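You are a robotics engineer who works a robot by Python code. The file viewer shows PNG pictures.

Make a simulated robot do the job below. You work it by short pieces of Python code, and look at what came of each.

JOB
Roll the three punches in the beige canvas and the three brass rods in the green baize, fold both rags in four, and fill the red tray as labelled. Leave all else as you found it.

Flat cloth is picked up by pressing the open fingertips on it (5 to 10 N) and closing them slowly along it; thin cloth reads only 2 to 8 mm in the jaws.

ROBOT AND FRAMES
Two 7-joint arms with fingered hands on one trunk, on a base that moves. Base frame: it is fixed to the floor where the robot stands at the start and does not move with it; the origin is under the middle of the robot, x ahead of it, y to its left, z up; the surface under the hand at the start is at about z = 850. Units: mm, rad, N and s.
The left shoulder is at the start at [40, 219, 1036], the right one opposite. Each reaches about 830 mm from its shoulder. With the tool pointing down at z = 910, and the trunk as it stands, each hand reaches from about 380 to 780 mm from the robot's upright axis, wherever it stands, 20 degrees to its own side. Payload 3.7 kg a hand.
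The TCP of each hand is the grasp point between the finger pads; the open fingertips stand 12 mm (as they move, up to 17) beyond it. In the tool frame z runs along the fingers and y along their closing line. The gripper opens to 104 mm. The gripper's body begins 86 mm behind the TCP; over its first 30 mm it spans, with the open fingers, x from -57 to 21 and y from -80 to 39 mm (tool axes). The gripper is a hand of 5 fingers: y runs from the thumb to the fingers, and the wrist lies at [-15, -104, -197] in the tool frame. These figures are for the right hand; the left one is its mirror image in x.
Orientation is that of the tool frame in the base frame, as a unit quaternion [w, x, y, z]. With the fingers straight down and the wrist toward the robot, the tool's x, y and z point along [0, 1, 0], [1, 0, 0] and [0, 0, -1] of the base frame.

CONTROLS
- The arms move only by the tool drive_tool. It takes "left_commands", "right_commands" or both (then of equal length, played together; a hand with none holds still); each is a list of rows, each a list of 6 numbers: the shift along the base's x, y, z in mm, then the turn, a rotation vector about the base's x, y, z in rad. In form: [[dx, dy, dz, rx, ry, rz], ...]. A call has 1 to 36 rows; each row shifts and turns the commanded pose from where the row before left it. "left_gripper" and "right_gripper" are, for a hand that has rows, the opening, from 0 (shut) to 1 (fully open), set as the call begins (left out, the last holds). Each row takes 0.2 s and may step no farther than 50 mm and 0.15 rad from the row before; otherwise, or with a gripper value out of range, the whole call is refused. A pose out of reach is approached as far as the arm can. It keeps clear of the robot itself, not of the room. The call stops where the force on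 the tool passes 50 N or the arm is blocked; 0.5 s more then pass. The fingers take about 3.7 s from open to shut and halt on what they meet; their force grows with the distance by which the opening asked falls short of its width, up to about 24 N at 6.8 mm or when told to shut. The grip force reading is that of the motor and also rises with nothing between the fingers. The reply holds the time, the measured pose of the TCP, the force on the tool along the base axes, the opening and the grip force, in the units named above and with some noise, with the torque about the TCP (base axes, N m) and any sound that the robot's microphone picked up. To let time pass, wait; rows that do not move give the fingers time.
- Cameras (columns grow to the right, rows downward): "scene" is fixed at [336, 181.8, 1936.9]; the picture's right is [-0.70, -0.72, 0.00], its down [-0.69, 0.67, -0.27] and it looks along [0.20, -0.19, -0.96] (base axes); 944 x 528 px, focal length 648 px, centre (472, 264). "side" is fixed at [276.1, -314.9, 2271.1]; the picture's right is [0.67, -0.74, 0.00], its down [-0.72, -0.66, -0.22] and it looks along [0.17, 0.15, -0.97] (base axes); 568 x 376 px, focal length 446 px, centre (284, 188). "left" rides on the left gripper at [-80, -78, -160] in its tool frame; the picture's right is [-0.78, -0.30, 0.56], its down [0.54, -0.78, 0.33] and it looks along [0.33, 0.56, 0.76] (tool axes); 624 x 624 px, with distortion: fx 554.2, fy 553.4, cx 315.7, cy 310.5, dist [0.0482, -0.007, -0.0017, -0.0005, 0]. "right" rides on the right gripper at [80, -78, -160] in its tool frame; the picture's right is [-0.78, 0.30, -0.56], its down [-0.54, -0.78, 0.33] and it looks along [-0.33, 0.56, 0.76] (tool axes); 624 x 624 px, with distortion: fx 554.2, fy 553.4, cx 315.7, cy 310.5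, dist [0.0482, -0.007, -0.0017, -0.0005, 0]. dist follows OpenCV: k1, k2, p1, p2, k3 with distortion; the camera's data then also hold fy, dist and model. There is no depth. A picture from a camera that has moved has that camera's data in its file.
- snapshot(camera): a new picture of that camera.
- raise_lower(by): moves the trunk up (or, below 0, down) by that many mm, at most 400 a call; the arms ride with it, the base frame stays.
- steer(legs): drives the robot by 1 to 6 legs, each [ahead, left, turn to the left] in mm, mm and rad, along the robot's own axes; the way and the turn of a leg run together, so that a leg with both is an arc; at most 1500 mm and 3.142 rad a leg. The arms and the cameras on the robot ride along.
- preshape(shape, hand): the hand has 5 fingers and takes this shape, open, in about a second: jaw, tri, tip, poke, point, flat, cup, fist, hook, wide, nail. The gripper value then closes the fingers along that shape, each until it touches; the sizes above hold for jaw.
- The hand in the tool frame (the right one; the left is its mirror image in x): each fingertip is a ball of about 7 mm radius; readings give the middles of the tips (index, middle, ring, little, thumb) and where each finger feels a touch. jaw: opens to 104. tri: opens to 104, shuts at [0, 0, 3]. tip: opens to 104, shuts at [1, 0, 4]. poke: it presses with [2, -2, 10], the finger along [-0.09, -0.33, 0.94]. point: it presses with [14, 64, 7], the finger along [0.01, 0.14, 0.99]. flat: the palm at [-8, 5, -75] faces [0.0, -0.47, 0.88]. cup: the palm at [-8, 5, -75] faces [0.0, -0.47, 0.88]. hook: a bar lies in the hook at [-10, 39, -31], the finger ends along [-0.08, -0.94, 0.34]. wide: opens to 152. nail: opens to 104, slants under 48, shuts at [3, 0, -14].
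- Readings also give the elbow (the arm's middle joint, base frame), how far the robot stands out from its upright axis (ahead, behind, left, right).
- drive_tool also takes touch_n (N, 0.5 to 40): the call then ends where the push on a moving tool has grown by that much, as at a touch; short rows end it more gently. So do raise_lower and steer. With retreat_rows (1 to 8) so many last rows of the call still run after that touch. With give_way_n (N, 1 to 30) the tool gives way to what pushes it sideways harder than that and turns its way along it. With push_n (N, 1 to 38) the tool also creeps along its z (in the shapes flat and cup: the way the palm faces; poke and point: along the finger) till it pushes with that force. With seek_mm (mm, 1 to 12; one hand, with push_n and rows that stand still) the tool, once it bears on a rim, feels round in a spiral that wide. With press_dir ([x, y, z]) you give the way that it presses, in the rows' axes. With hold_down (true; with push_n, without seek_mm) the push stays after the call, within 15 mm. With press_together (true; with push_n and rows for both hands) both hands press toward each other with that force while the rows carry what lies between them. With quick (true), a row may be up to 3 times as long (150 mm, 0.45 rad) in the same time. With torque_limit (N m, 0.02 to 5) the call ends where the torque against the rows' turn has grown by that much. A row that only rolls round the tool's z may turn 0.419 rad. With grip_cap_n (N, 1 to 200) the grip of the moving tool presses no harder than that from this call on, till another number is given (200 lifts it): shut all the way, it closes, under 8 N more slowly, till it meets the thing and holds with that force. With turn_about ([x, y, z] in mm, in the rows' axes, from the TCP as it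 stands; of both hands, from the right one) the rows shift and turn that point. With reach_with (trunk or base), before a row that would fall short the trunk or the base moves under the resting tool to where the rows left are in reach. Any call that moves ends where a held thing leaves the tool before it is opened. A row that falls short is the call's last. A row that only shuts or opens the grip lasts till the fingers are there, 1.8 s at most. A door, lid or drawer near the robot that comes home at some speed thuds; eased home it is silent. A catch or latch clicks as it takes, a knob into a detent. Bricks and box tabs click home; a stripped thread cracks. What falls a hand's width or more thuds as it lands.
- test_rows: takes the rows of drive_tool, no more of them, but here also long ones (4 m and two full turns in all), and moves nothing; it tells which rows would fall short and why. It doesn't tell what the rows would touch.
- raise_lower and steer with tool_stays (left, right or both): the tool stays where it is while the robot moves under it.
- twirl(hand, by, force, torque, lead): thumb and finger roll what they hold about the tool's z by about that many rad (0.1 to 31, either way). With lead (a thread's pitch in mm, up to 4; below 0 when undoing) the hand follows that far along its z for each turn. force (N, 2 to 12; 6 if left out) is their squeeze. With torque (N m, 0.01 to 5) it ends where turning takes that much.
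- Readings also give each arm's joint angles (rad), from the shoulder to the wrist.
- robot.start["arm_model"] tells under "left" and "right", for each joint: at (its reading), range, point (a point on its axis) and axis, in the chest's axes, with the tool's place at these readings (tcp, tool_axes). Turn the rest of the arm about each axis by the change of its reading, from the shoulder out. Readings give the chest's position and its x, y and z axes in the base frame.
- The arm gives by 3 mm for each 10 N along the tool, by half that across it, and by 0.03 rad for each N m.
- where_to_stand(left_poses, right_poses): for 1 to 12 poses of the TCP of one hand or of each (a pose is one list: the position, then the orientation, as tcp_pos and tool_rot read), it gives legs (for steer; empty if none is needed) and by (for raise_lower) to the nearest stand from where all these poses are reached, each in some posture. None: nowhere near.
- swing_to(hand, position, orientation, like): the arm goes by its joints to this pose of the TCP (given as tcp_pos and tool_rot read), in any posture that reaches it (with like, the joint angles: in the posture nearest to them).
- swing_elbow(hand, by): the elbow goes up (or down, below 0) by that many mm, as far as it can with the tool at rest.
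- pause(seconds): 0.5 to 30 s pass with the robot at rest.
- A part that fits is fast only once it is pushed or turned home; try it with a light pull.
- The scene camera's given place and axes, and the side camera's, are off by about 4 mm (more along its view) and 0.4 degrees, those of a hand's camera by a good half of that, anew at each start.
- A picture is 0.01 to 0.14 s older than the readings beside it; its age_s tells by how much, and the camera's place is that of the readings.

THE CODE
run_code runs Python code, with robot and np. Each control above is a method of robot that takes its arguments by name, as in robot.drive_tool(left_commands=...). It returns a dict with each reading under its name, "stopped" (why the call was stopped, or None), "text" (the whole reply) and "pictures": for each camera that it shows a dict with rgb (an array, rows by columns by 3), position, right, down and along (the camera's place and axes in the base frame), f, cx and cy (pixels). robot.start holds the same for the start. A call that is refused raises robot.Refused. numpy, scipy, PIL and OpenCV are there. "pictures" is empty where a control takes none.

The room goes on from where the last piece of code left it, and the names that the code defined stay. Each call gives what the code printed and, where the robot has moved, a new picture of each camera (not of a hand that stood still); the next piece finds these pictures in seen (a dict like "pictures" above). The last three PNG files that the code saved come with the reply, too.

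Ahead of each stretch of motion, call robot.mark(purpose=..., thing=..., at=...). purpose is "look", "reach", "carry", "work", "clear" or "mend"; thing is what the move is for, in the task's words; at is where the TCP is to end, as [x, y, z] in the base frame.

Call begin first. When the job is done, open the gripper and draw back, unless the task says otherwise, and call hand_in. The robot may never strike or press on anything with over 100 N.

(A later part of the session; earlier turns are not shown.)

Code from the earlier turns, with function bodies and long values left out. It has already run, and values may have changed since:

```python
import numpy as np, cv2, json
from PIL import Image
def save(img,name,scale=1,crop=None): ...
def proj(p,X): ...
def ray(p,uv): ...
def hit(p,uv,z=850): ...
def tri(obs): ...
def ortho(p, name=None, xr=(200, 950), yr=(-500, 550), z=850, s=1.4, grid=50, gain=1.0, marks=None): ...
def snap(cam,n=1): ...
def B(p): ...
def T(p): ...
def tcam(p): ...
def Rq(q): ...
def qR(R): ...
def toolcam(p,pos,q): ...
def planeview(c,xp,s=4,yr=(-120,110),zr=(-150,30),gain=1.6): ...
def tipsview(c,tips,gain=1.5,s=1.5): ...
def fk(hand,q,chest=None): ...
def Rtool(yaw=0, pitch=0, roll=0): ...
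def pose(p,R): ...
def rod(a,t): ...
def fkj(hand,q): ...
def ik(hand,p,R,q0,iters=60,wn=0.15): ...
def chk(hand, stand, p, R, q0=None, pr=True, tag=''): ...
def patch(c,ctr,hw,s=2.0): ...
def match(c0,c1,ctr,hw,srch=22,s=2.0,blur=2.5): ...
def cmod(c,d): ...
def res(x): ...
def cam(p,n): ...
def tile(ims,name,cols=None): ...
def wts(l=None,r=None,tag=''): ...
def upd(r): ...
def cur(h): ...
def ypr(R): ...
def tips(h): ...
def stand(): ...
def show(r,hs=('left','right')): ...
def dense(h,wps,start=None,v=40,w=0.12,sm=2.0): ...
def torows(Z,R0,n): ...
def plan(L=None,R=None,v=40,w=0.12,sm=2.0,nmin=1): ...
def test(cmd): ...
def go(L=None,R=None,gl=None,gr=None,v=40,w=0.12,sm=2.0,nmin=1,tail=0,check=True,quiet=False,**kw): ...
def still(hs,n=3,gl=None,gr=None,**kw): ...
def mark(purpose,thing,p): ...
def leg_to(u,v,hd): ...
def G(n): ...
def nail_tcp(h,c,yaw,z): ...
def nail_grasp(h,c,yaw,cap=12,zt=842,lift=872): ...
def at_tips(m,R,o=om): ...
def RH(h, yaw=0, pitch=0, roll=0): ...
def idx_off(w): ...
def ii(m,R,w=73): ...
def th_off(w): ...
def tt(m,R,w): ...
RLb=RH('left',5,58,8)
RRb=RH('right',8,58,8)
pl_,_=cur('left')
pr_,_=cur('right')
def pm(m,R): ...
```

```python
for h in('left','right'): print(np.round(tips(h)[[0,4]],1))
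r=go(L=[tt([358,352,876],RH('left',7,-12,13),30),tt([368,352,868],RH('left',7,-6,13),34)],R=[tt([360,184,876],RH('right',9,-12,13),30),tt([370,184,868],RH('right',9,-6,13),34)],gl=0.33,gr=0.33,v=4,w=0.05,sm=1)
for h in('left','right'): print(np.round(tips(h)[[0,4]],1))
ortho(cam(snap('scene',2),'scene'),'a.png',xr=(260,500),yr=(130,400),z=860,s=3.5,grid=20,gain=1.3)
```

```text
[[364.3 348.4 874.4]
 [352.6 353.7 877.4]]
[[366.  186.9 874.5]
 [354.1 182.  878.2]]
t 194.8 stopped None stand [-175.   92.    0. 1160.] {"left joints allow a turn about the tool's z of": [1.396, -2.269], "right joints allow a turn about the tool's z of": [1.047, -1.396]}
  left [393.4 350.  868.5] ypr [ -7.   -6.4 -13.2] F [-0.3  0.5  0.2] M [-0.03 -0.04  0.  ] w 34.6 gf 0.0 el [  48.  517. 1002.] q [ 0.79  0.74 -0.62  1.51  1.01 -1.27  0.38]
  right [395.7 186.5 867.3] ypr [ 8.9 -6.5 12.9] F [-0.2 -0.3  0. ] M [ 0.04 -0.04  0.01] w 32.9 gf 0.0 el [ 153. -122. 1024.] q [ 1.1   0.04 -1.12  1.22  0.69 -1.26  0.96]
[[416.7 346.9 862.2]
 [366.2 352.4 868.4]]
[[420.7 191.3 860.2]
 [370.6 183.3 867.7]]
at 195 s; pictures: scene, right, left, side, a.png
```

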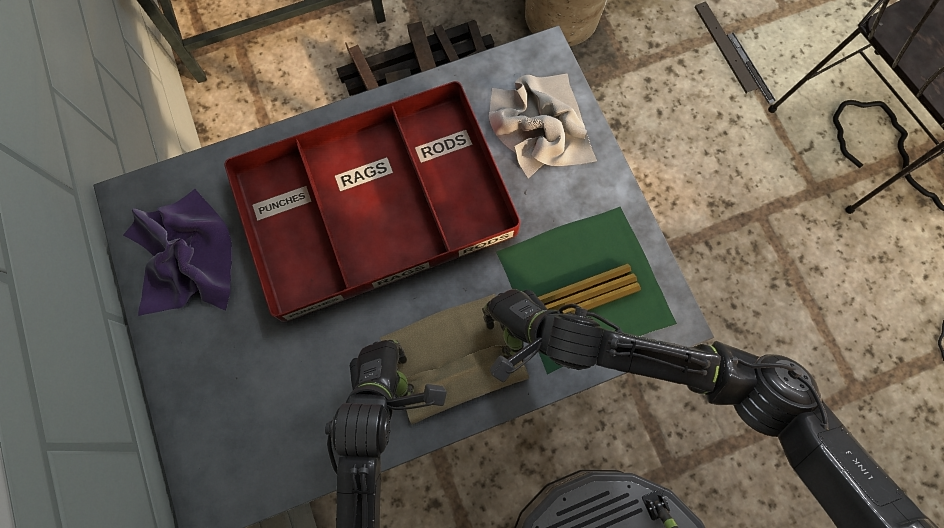

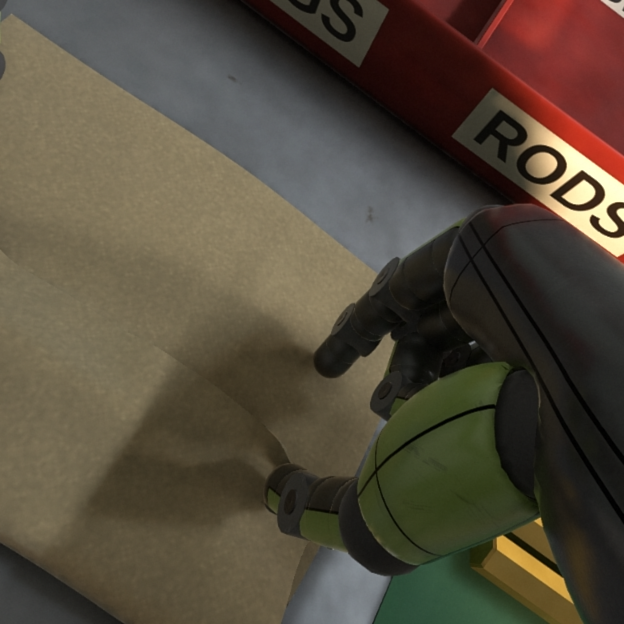

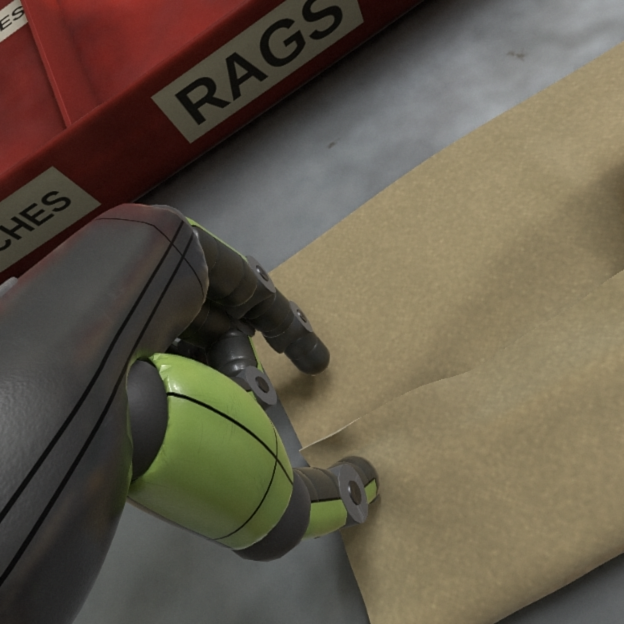

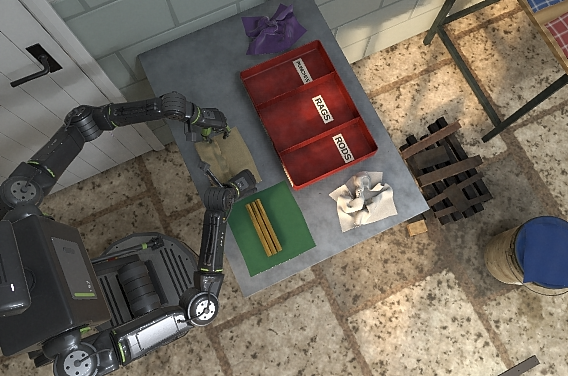

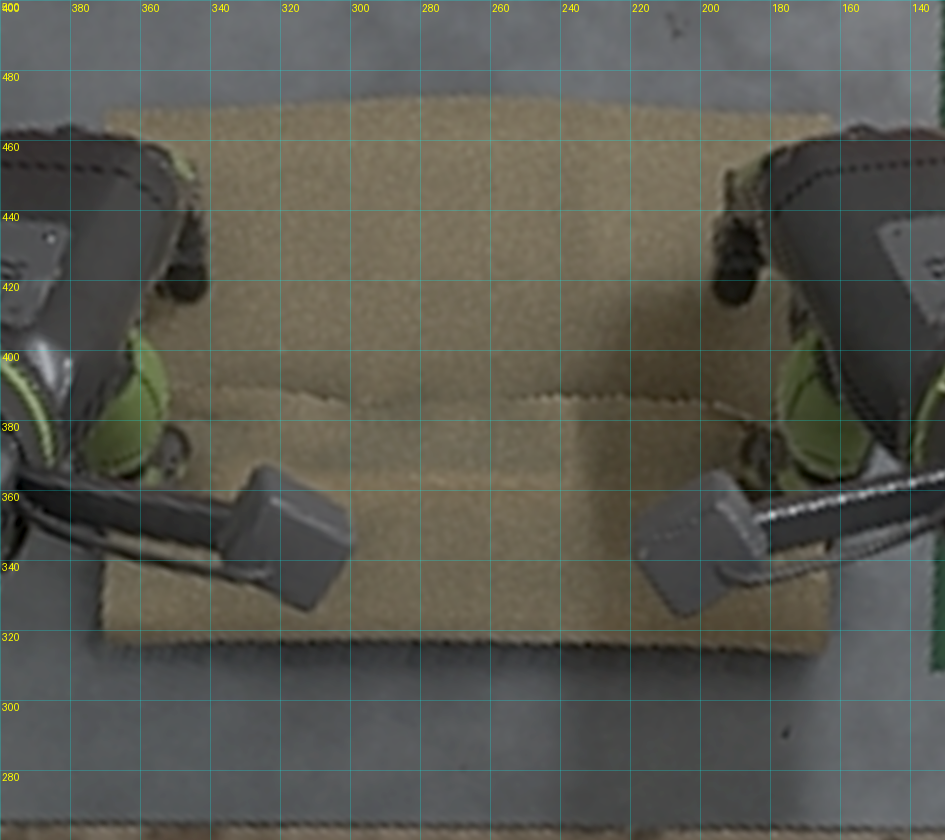

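```python
mark('reach','beige canvas',[435,268,862])
RLc=RH('left',4,1.5,12); RRc=RH('right',5,1.5,12)
r=go(L=[([394,350,884],None,8),ii([457,344,882],RLc,32)+(16,),ii([457,344,863],RLc,32)+(8,)],R=[([396,187,883],None,8),ii([458,193,882],RRc,32)+(16,),ii([458,193,863],RRc,32)+(8,)],sm=1.2)
r=still(['left','right'],5,push_n=6,press_dir=[0,0,-1])
for h in('left','right'): print(np.round(tips(h)[[0,4]],1))
ortho(cam(snap('scene',2),'scene'),'a.png',xr=(260,500),yr=(130,400),z=856,s=3.5,grid=20,gain=1.3)
```

```text
t 196.9 stopped None stand [-175.   92.    0. 1160.] {"left joints allow a turn about the tool's z of": [1.396, -2.094], "right joints allow a turn about the tool's z of": [0.873, -1.396]}
  left [433.6 347.1 866.2] ypr [ -3.5   1.8 -12. ] F [-0.4  0.5  0. ] M [-0.04 -0.06  0.01] w 34.6 gf 0.0 el [ 54. 505. 994.] q [ 0.78  0.7  -0.62  1.47  0.88 -1.12  0.41]
  right [434.9 190.7 866.7] ypr [ 5.   1.4 11.8] F [-0.4  0.2  0.3] M [-0.03 -0.05 -0.03] w 32.9 gf 0.0 el [ 152. -108. 1025.] q [ 1.1  -0.   -1.14  1.13  0.53 -1.16  1.02]
t 198.2 stopped None stand [-175.   92.    0. 1160.] {'left_mean force': [-0.21, 0.49, 3.47], 'left_touch': [None, None, None, None, [5.0, -26.1, 11.0]], 'right_mean force': [-0.55, -0.1, 3.28], 'right_touch': [None, None, None, None, [-5.4, -26.6, 12.4]], "left joints allow a turn about the tool's z of": [1.396, -2.094], "right joints allow a turn about the tool's z of": [0.873, -1.222]}
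  left [433.4 346.8 862.4] ypr [ -3.6   1.8 -12. ] F [-1.1  0.4  6.5] M [0.   0.13 0.01] w 35.0 gf 0.2 el [ 54. 503. 992.] q [ 0.78  0.69 -0.62  1.45  0.87 -1.11  0.4 ]
  right [434.6 190.6 861.7] ypr [ 5.   1.3 11.9] F [-1.  -0.8  7.5] M [-0.01  0.18  0.03] w 33.2 gf 0.0 el [ 152. -107. 1023.] q [ 1.1  -0.01 -1.14  1.11  0.53 -1.14  1.02]
[[457.5 345.1 859.5]
 [408.2 347.8 858.9]]
[[460.6 193.7 858.2]
 [409.6 189.1 858.6]]
at 198 s; pictures: scene, right, left, side, a.png
```

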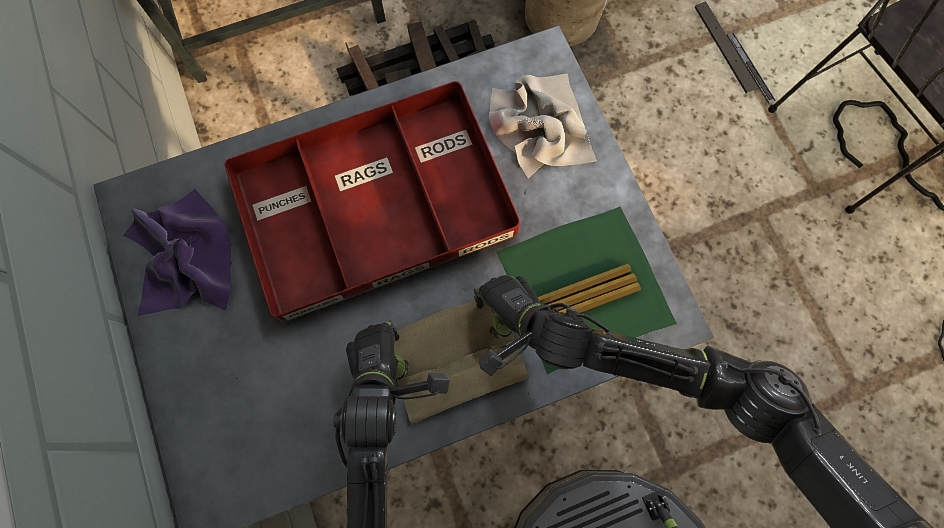

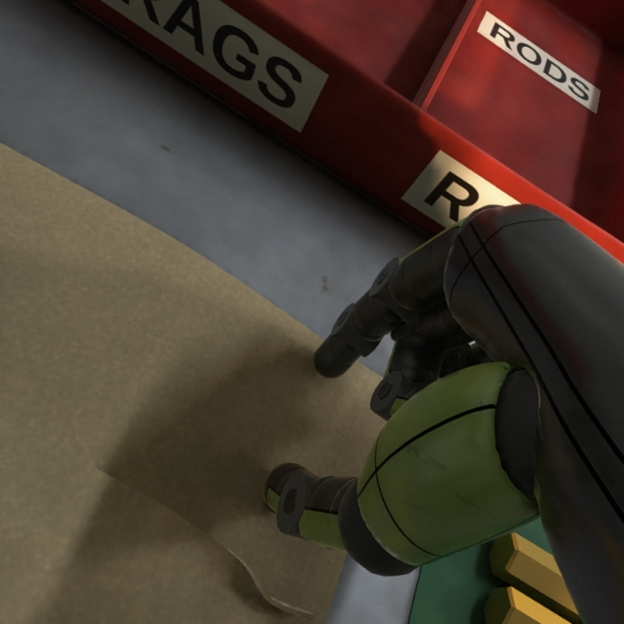

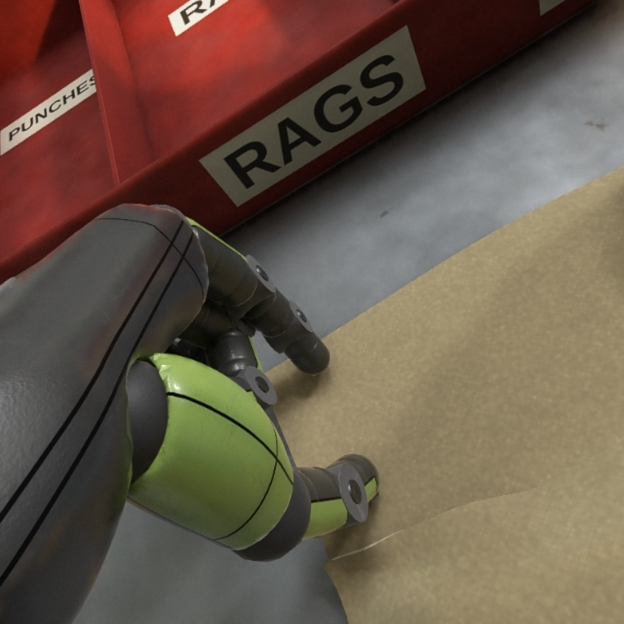

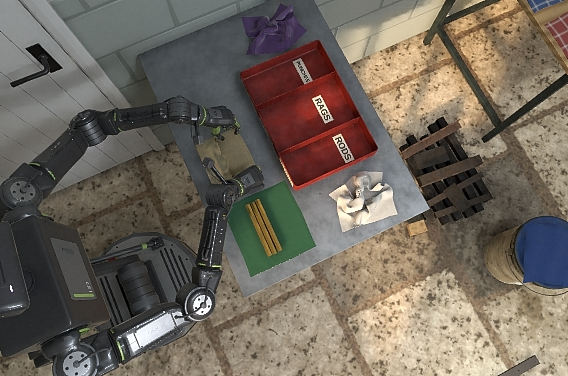

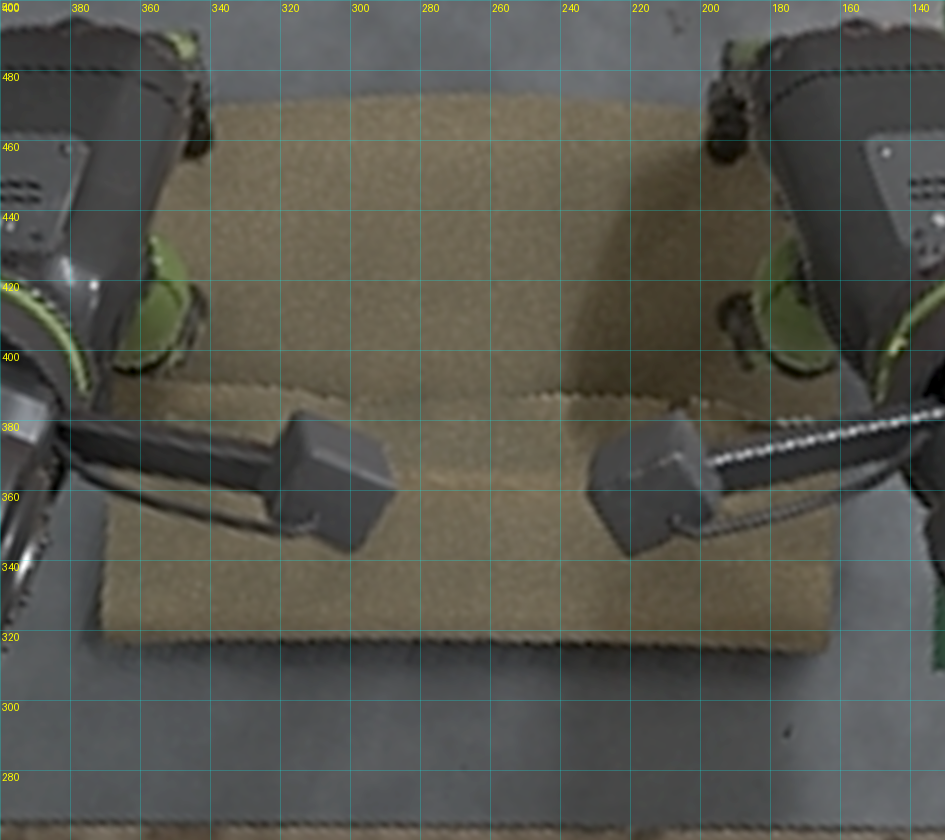

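```python
RLc=RH('left',4,-0.7,12); RRc=RH('right',5,-0.5,12)
pl_,_=cur('left'); pr_,_=cur('right')
r=go(L=[(pl_,RLc)],R=[(pr_,RRc)],sm=0,nmin=2,tail=3,push_n=6,press_dir=[0,0,-1])
for h in('left','right'): print(np.round(tips(h)[[0,4]],1))
```

```text
t 199.7 stopped None stand [-175.   92.    0. 1160.] {'left_mean force': [-0.19, 0.76, 6.07], 'left_touch': [None, None, None, None, [6.2, -26.7, 12.5]], 'right_mean force': [-0.19, -0.67, 4.95], 'right_touch': [None, None, None, None, [-6.4, -26.5, 11.4]], "left joints allow a turn about the tool's z of": [1.222, -1.92], "right joints allow a turn about the tool's z of": [0.873, -1.222]}
  left [434.5 346.4 862. ] ypr [ -4.1  -0.2 -11.9] F [-0.7  0.8  7.3] M [-0.01 -0.03  0.02] w 30.8 gf 0.1 el [ 61. 499. 996.] q [ 0.81  0.67 -0.64  1.41  0.9  -1.14  0.38]
  right [434.8 190.8 861.4] ypr [ 5.1  0.3 12. ] F [ 0.1 -0.6  5.7] M [-0.01 -0.    0.02] w 33.2 gf 0.1 el [ 152. -105. 1025.] q [ 1.1  -0.02 -1.13  1.09  0.55 -1.14  1.  ]
[[458.5 344.5 858.3]
 [409.1 347.3 857.9]]
[[460.8 193.9 857.4]
 [411.  188.8 858.4]]
at 200 s; pictures: scene, left, side
```

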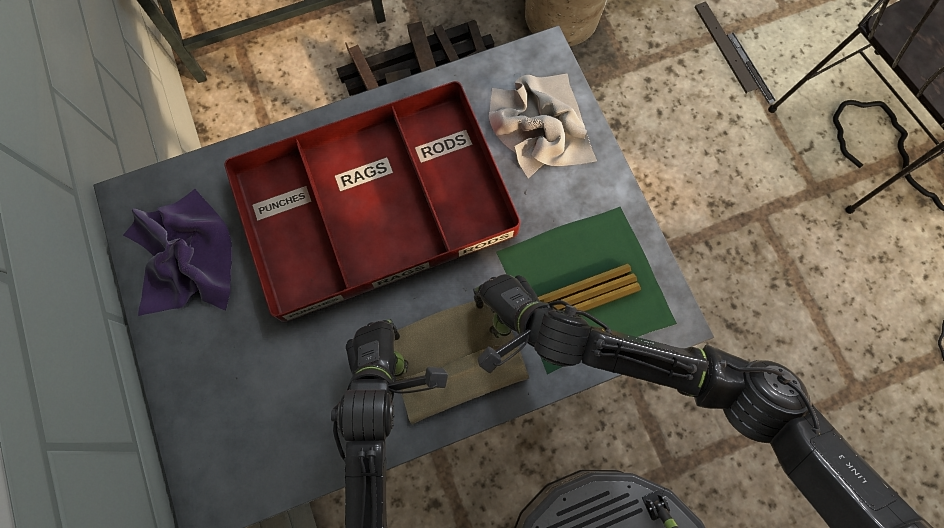

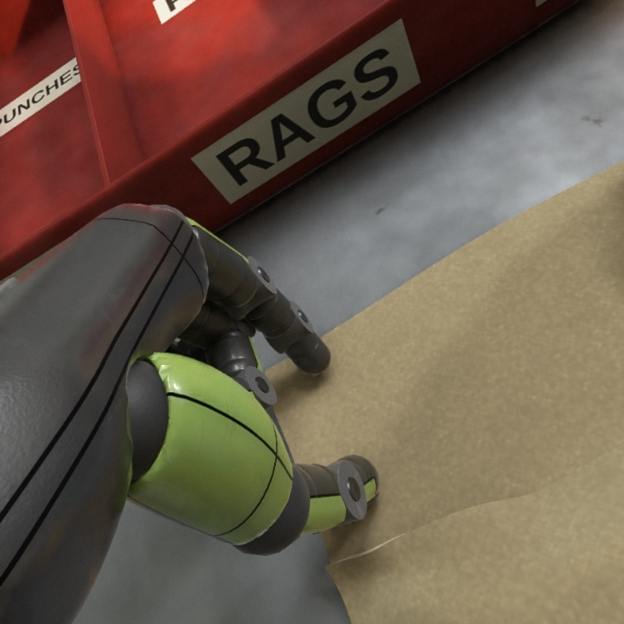

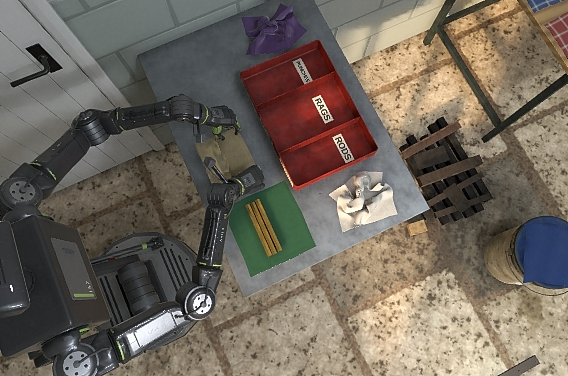

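```python
pl_,_=cur('left'); pr_,_=cur('right')
r=go(L=[(pl_+[-9,0,0],None)],R=[(pr_+[-9,0,0],None)],gl=0.0,gr=0.0,sm=0,nmin=6,tail=3,push_n=6,press_dir=[0,0,-1],grip_cap_n=15)
for h in('left','right'): print(np.round(tips(h)[[0,4]],1))
ortho(cam(snap('scene',2),'scene'),'a.png',xr=(260,500),yr=(130,400),z=856,s=3.5,grid=20,gain=1.3)
```

```text
t 202.0 stopped None stand [-175.   92.    0. 1160.] {'left_mean force': [-0.79, 0.17, 6.53], 'left_touch': [None, None, None, None, [4.9, -10.3, 11.8]], 'right_mean force': [0.21, -0.11, 6.48], 'right_touch': [None, None, None, None, [-6.6, -11.0, 11.6]], "left joints allow a turn about the tool's z of": [1.396, -2.094], "right joints allow a turn about the tool's z of": [0.873, -1.396]}
  left [425.7 346.6 862. ] ypr [ -4.1  -0.2 -11.9] F [-0.7 -0.1  6.3] M [-0.02  0.03  0.  ] w 0.0 gf 15.2 el [ 54. 505. 994.] q [ 0.78  0.7  -0.63  1.46  0.9  -1.15  0.4 ]
  right [426.2 190.9 861.4] ypr [ 5.1 -0.  12.1] F [ 0.8 -0.   6.4] M [0.01 0.1  0.04] w 0.0 gf 14.6 el [ 151. -109. 1021.] q [ 1.09 -0.   -1.14  1.14  0.54 -1.17  1.02]
[[430.6 344.2 857.6]
 [418.2 345.7 859. ]]
[[430.8 193.1 856.4]
 [417.3 192.  857.7]]
at 202 s; pictures: scene, right, left, side, a.png
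```

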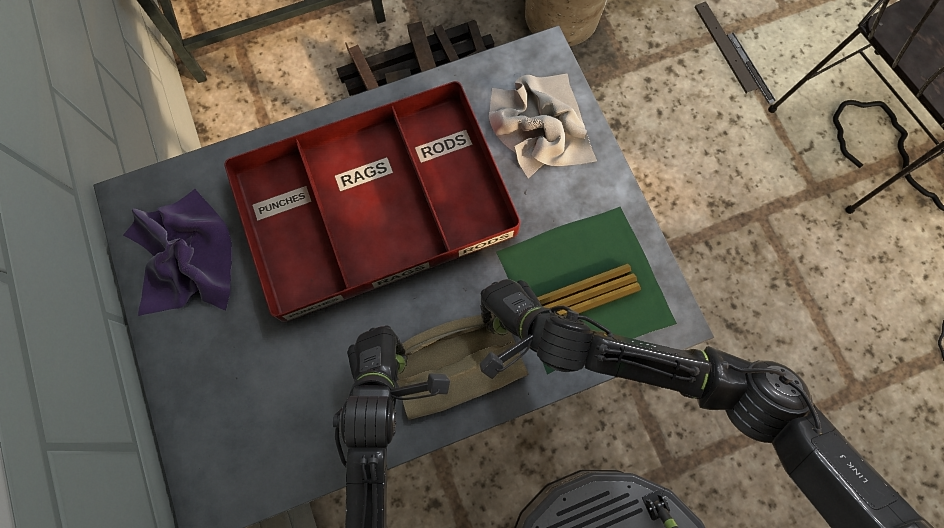

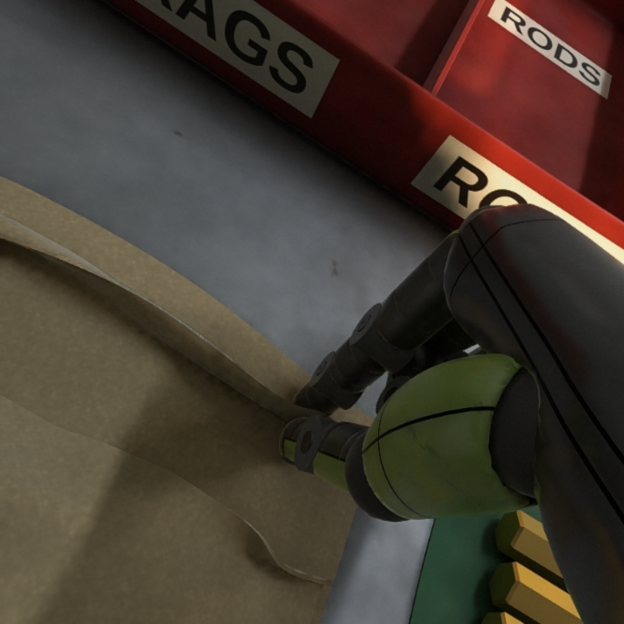

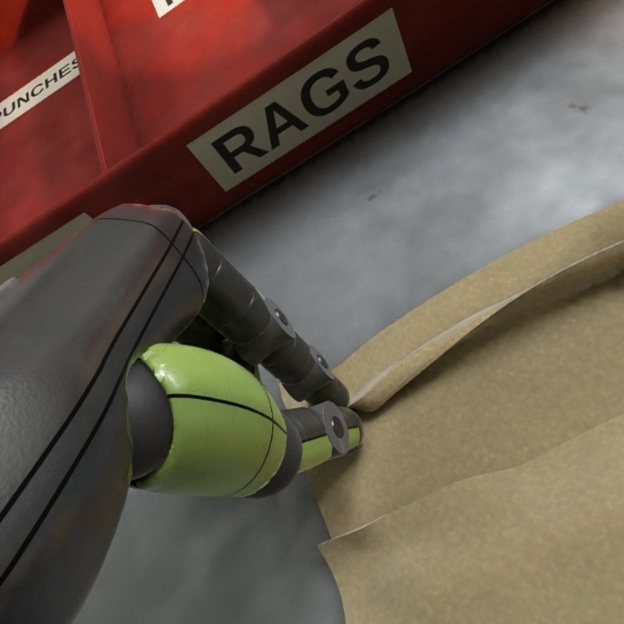

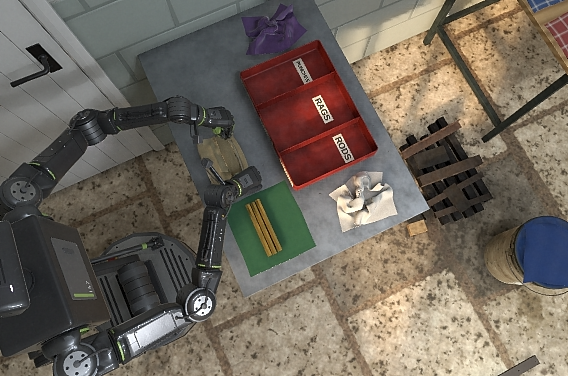

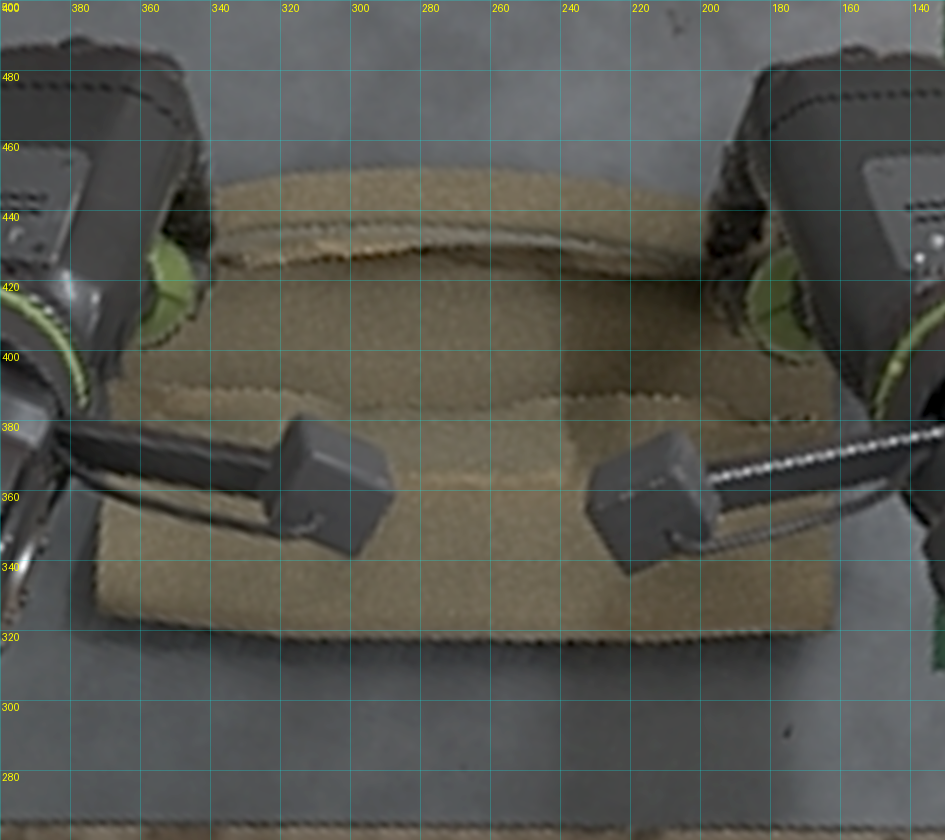

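```python
mark('work','beige canvas',[315,268,880])
def both(pts,vl,vr,yaw=(4,5),roll=12,du=(-2,0)):
    L=[pm([u+du[0],vl,z],RH('left',yaw[0],p,roll)) for u,z,p in pts]; R=[pm([u+du[1],vr,z],RH('right',yaw[1],p,roll)) for u,z,p in pts]
    return dict(L=L,R=R)
r=go(**both([(420,880,0),(400,905,0),(372,922,0),(356,932,0)],345,191.5),v=10,sm=1.2,tail=2)
def zoom(name='a.png',xr=(260,500),yr=(130,400),z=866,s=3.3):
    tile([ortho(cam(snap(n,2),n),None,xr=xr,yr=yr,z=z,s=s,grid=20,gain=1.3) for n in('scene','side')],name,2)
zoom()
```

```text
t 205.6 stopped None stand [-175.   92.    0. 1160.] {'left_mean force': [-0.01, 0.37, 0.05], 'right_mean force': [0.01, 0.19, -0.62], "left joints allow a turn about the tool's z of": [2.443, -2.793], "right joints allow a turn about the tool's z of": [1.396, -2.094]}
  left [354.6 346.1 931.8] ypr [ -4.2  -0.6 -11.8] F [-0.2  0.2  0.1] M [-0.01 -0.04  0.  ] w 0.0 gf 6.8 el [  21.  546. 1014.] q [ 0.74  0.87 -0.54  1.84  0.97 -1.34  0.59]
  right [356.2 191.3 932.7] ypr [ 5. -0. 12.] F [ 0.2  0.3 -0.4] M [-0.01  0.02  0.01] w 0.0 gf 7.0 el [ 154. -133. 1025.] q [ 1.1   0.07 -1.09  1.55  0.54 -1.5   1.16]
at 206 s; pictures: scene, right, left, side, a.png
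```

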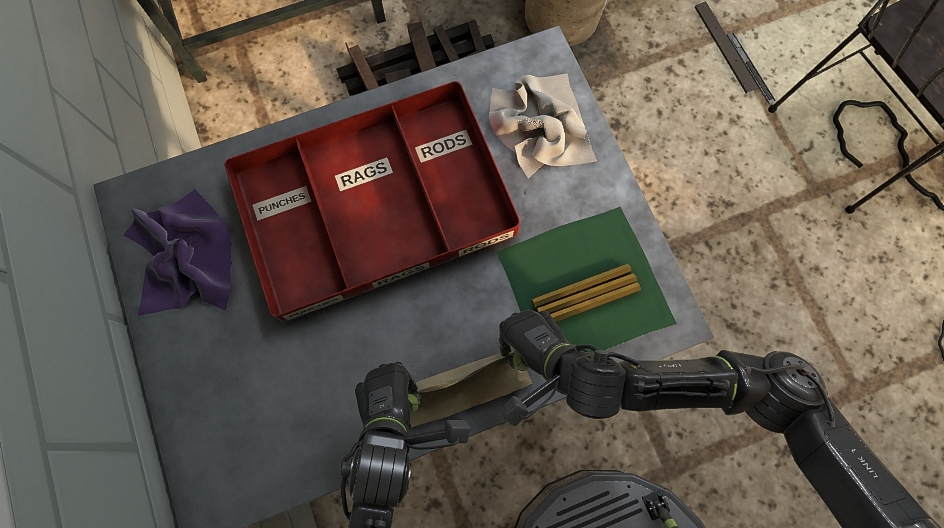

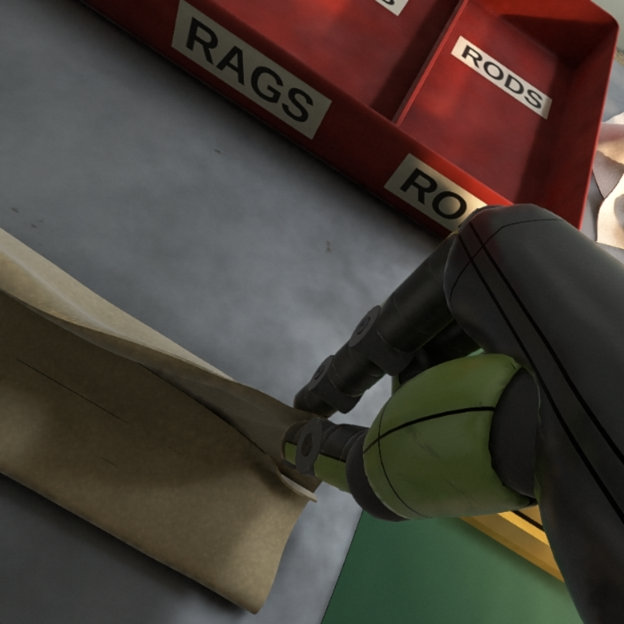

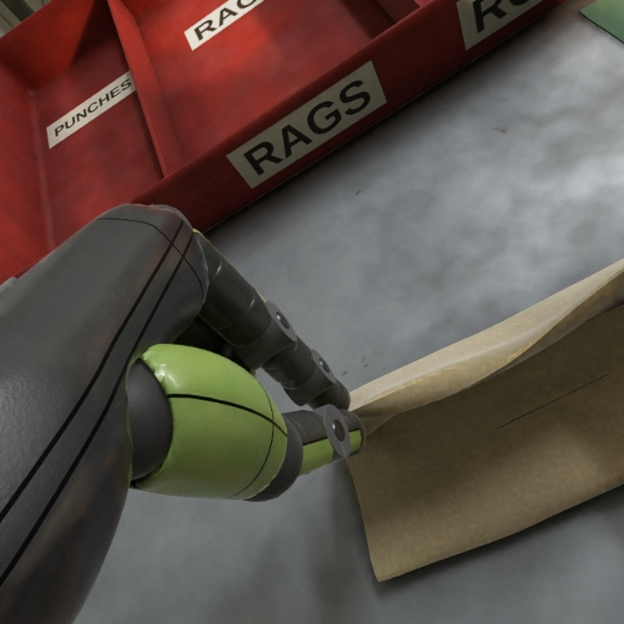

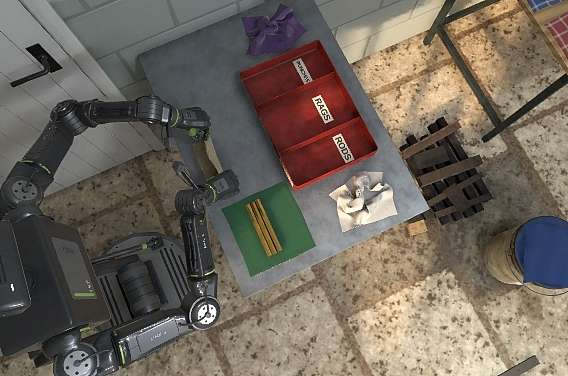

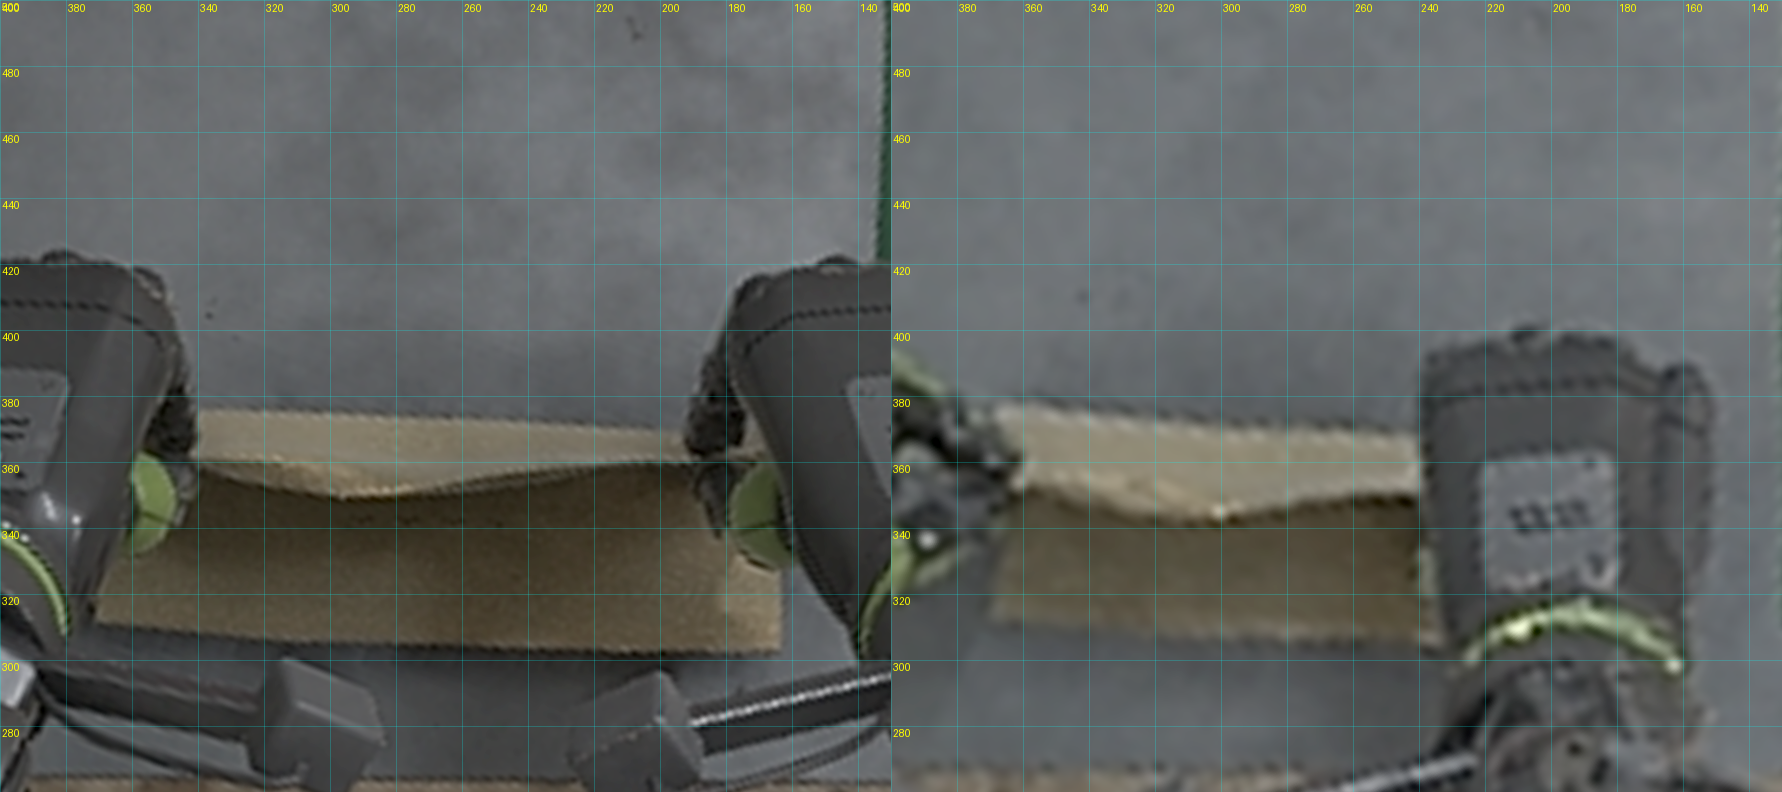

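```python
cl=cam(snap('left',4),'left'); cr=cam(snap('right',4),'right')
def enh(c,box,s=3):
    a=c['rgb'][box[1]:box[3],box[0]:box[2]].astype(float); a=np.clip((a/np.percentile(a,97))**0.8*235,0,255)
    return Image.fromarray(a.astype(np.uint8)).resize((int(a.shape[1]*s),int(a.shape[0]*s)),Image.BICUBIC)
tile([enh(cl,(300,240,624,610),2.8),enh(cr,(0,230,350,624),2.8)],'a.png')
def line_tri(c1,a1,b1,c2,a2,b2,v):
    n1=np.cross(ray(c1,a1),ray(c1,b1)); n2=np.cross(ray(c2,a2),ray(c2,b2))
    return np.linalg.solve(np.array([n1,n2,[0,1,0]]),np.array([n1@c1['position'],n2@c2['position'],v]))
print(cl['position'],cr['position'])
for uv in [(500,428),(610,377)]:
    print('L',[np.round(hit(cl,np.array(uv,float),z)) for z in(865,872,880)])
for uv in [(20,360),(125,420),(108,461)]:
    print('R',[np.round(hit(cr,np.array(uv,float),z)) for z in(865,872,880)])
```

```text
[ 274.91785036  305.84747106 1104.9       ] [ 273.81729237  229.14578417 1105.9       ]
L [array([340., 297., 865.]), array([338., 297., 872.]), array([336., 297., 880.])]
L [array([337., 250., 865.]), array([336., 251., 872.]), array([333., 253., 880.])]
R [array([344., 293., 865.]), array([342., 291., 872.]), array([340., 289., 880.])]
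R [array([343., 245., 865.]), array([341., 245., 872.]), array([339., 244., 880.])]
R [array([326., 242., 865.]), array([324., 241., 872.]), array([323., 241., 880.])]
at 206 s; pictures: a.png
```

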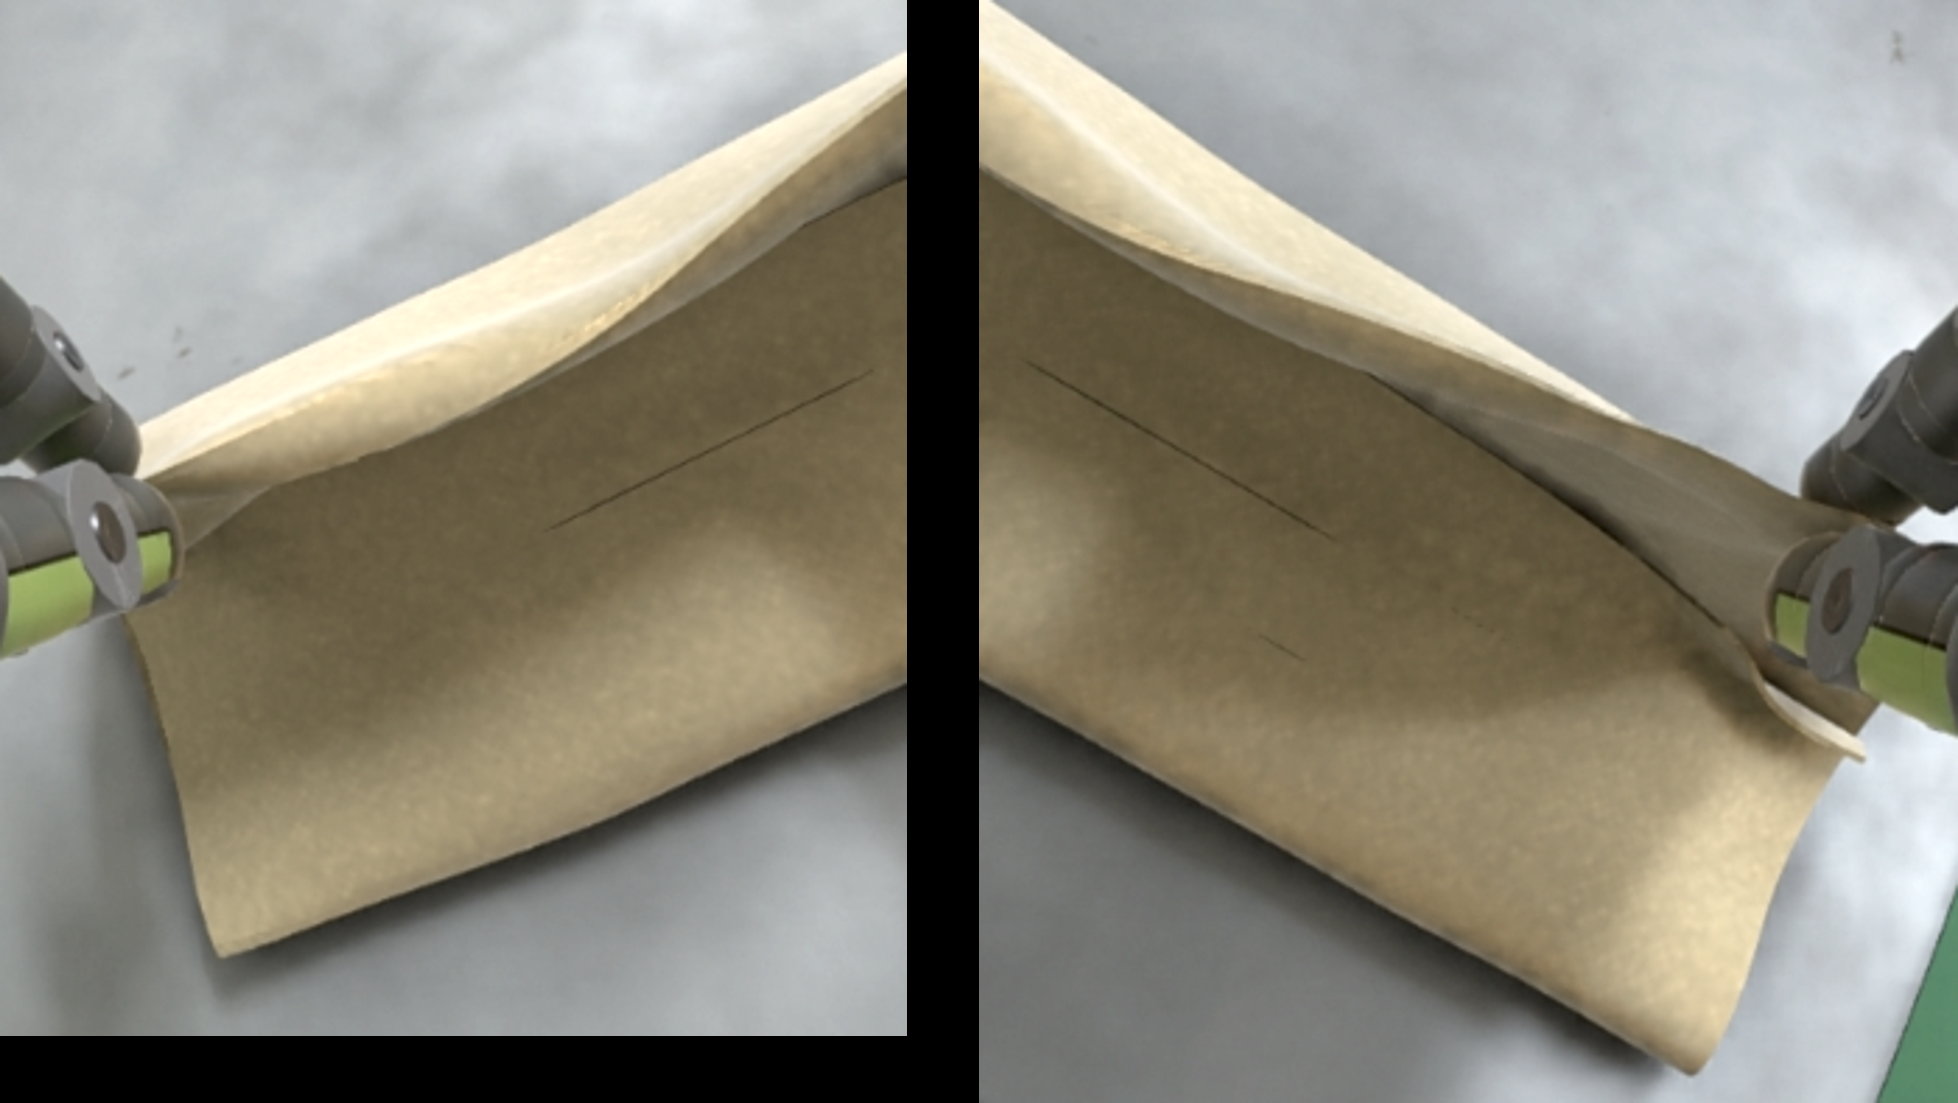

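```python
r=go(**both([(326,924,6),(304,908,14),(291,887,22),(287,869,25)],345,191.5,du=(1,-1)),v=9,sm=1.2,tail=2)
zoom(xr=(220,440))
```

```text
t 208.7 stopped None stand [-175.   92.    0. 1160.] {'left_mean force': [-0.05, -0.17, -1.02], 'right_mean force': [0.58, 0.22, 0.55], "left joints allow a turn about the tool's z of": [0.524, -1.745], "right joints allow a turn about the tool's z of": [1.047, -3.316]}
  left [286.2 345.7 872.9] ypr [ -4.   24.7 -12.4] F [ 0.1 -0.1 -1.1] M [-0.04 -0.14  0.05] w 0.0 gf 7.1 el [-126.  580.  992.] q [-0.06  1.03 -0.26  2.2   0.36 -0.67  0.89]
  right [285.1 189.8 872.9] ypr [ 4.8 25.  11.9] F [0.5 0.3 0.6] M [0.01 0.   0.02] w 0.0 gf 6.8 el [ 108. -172.  960.] q [ 0.87  0.2  -1.44  1.92 -0.15 -1.45  1.51]
at 209 s; pictures: scene, right, left, side, a.png
```

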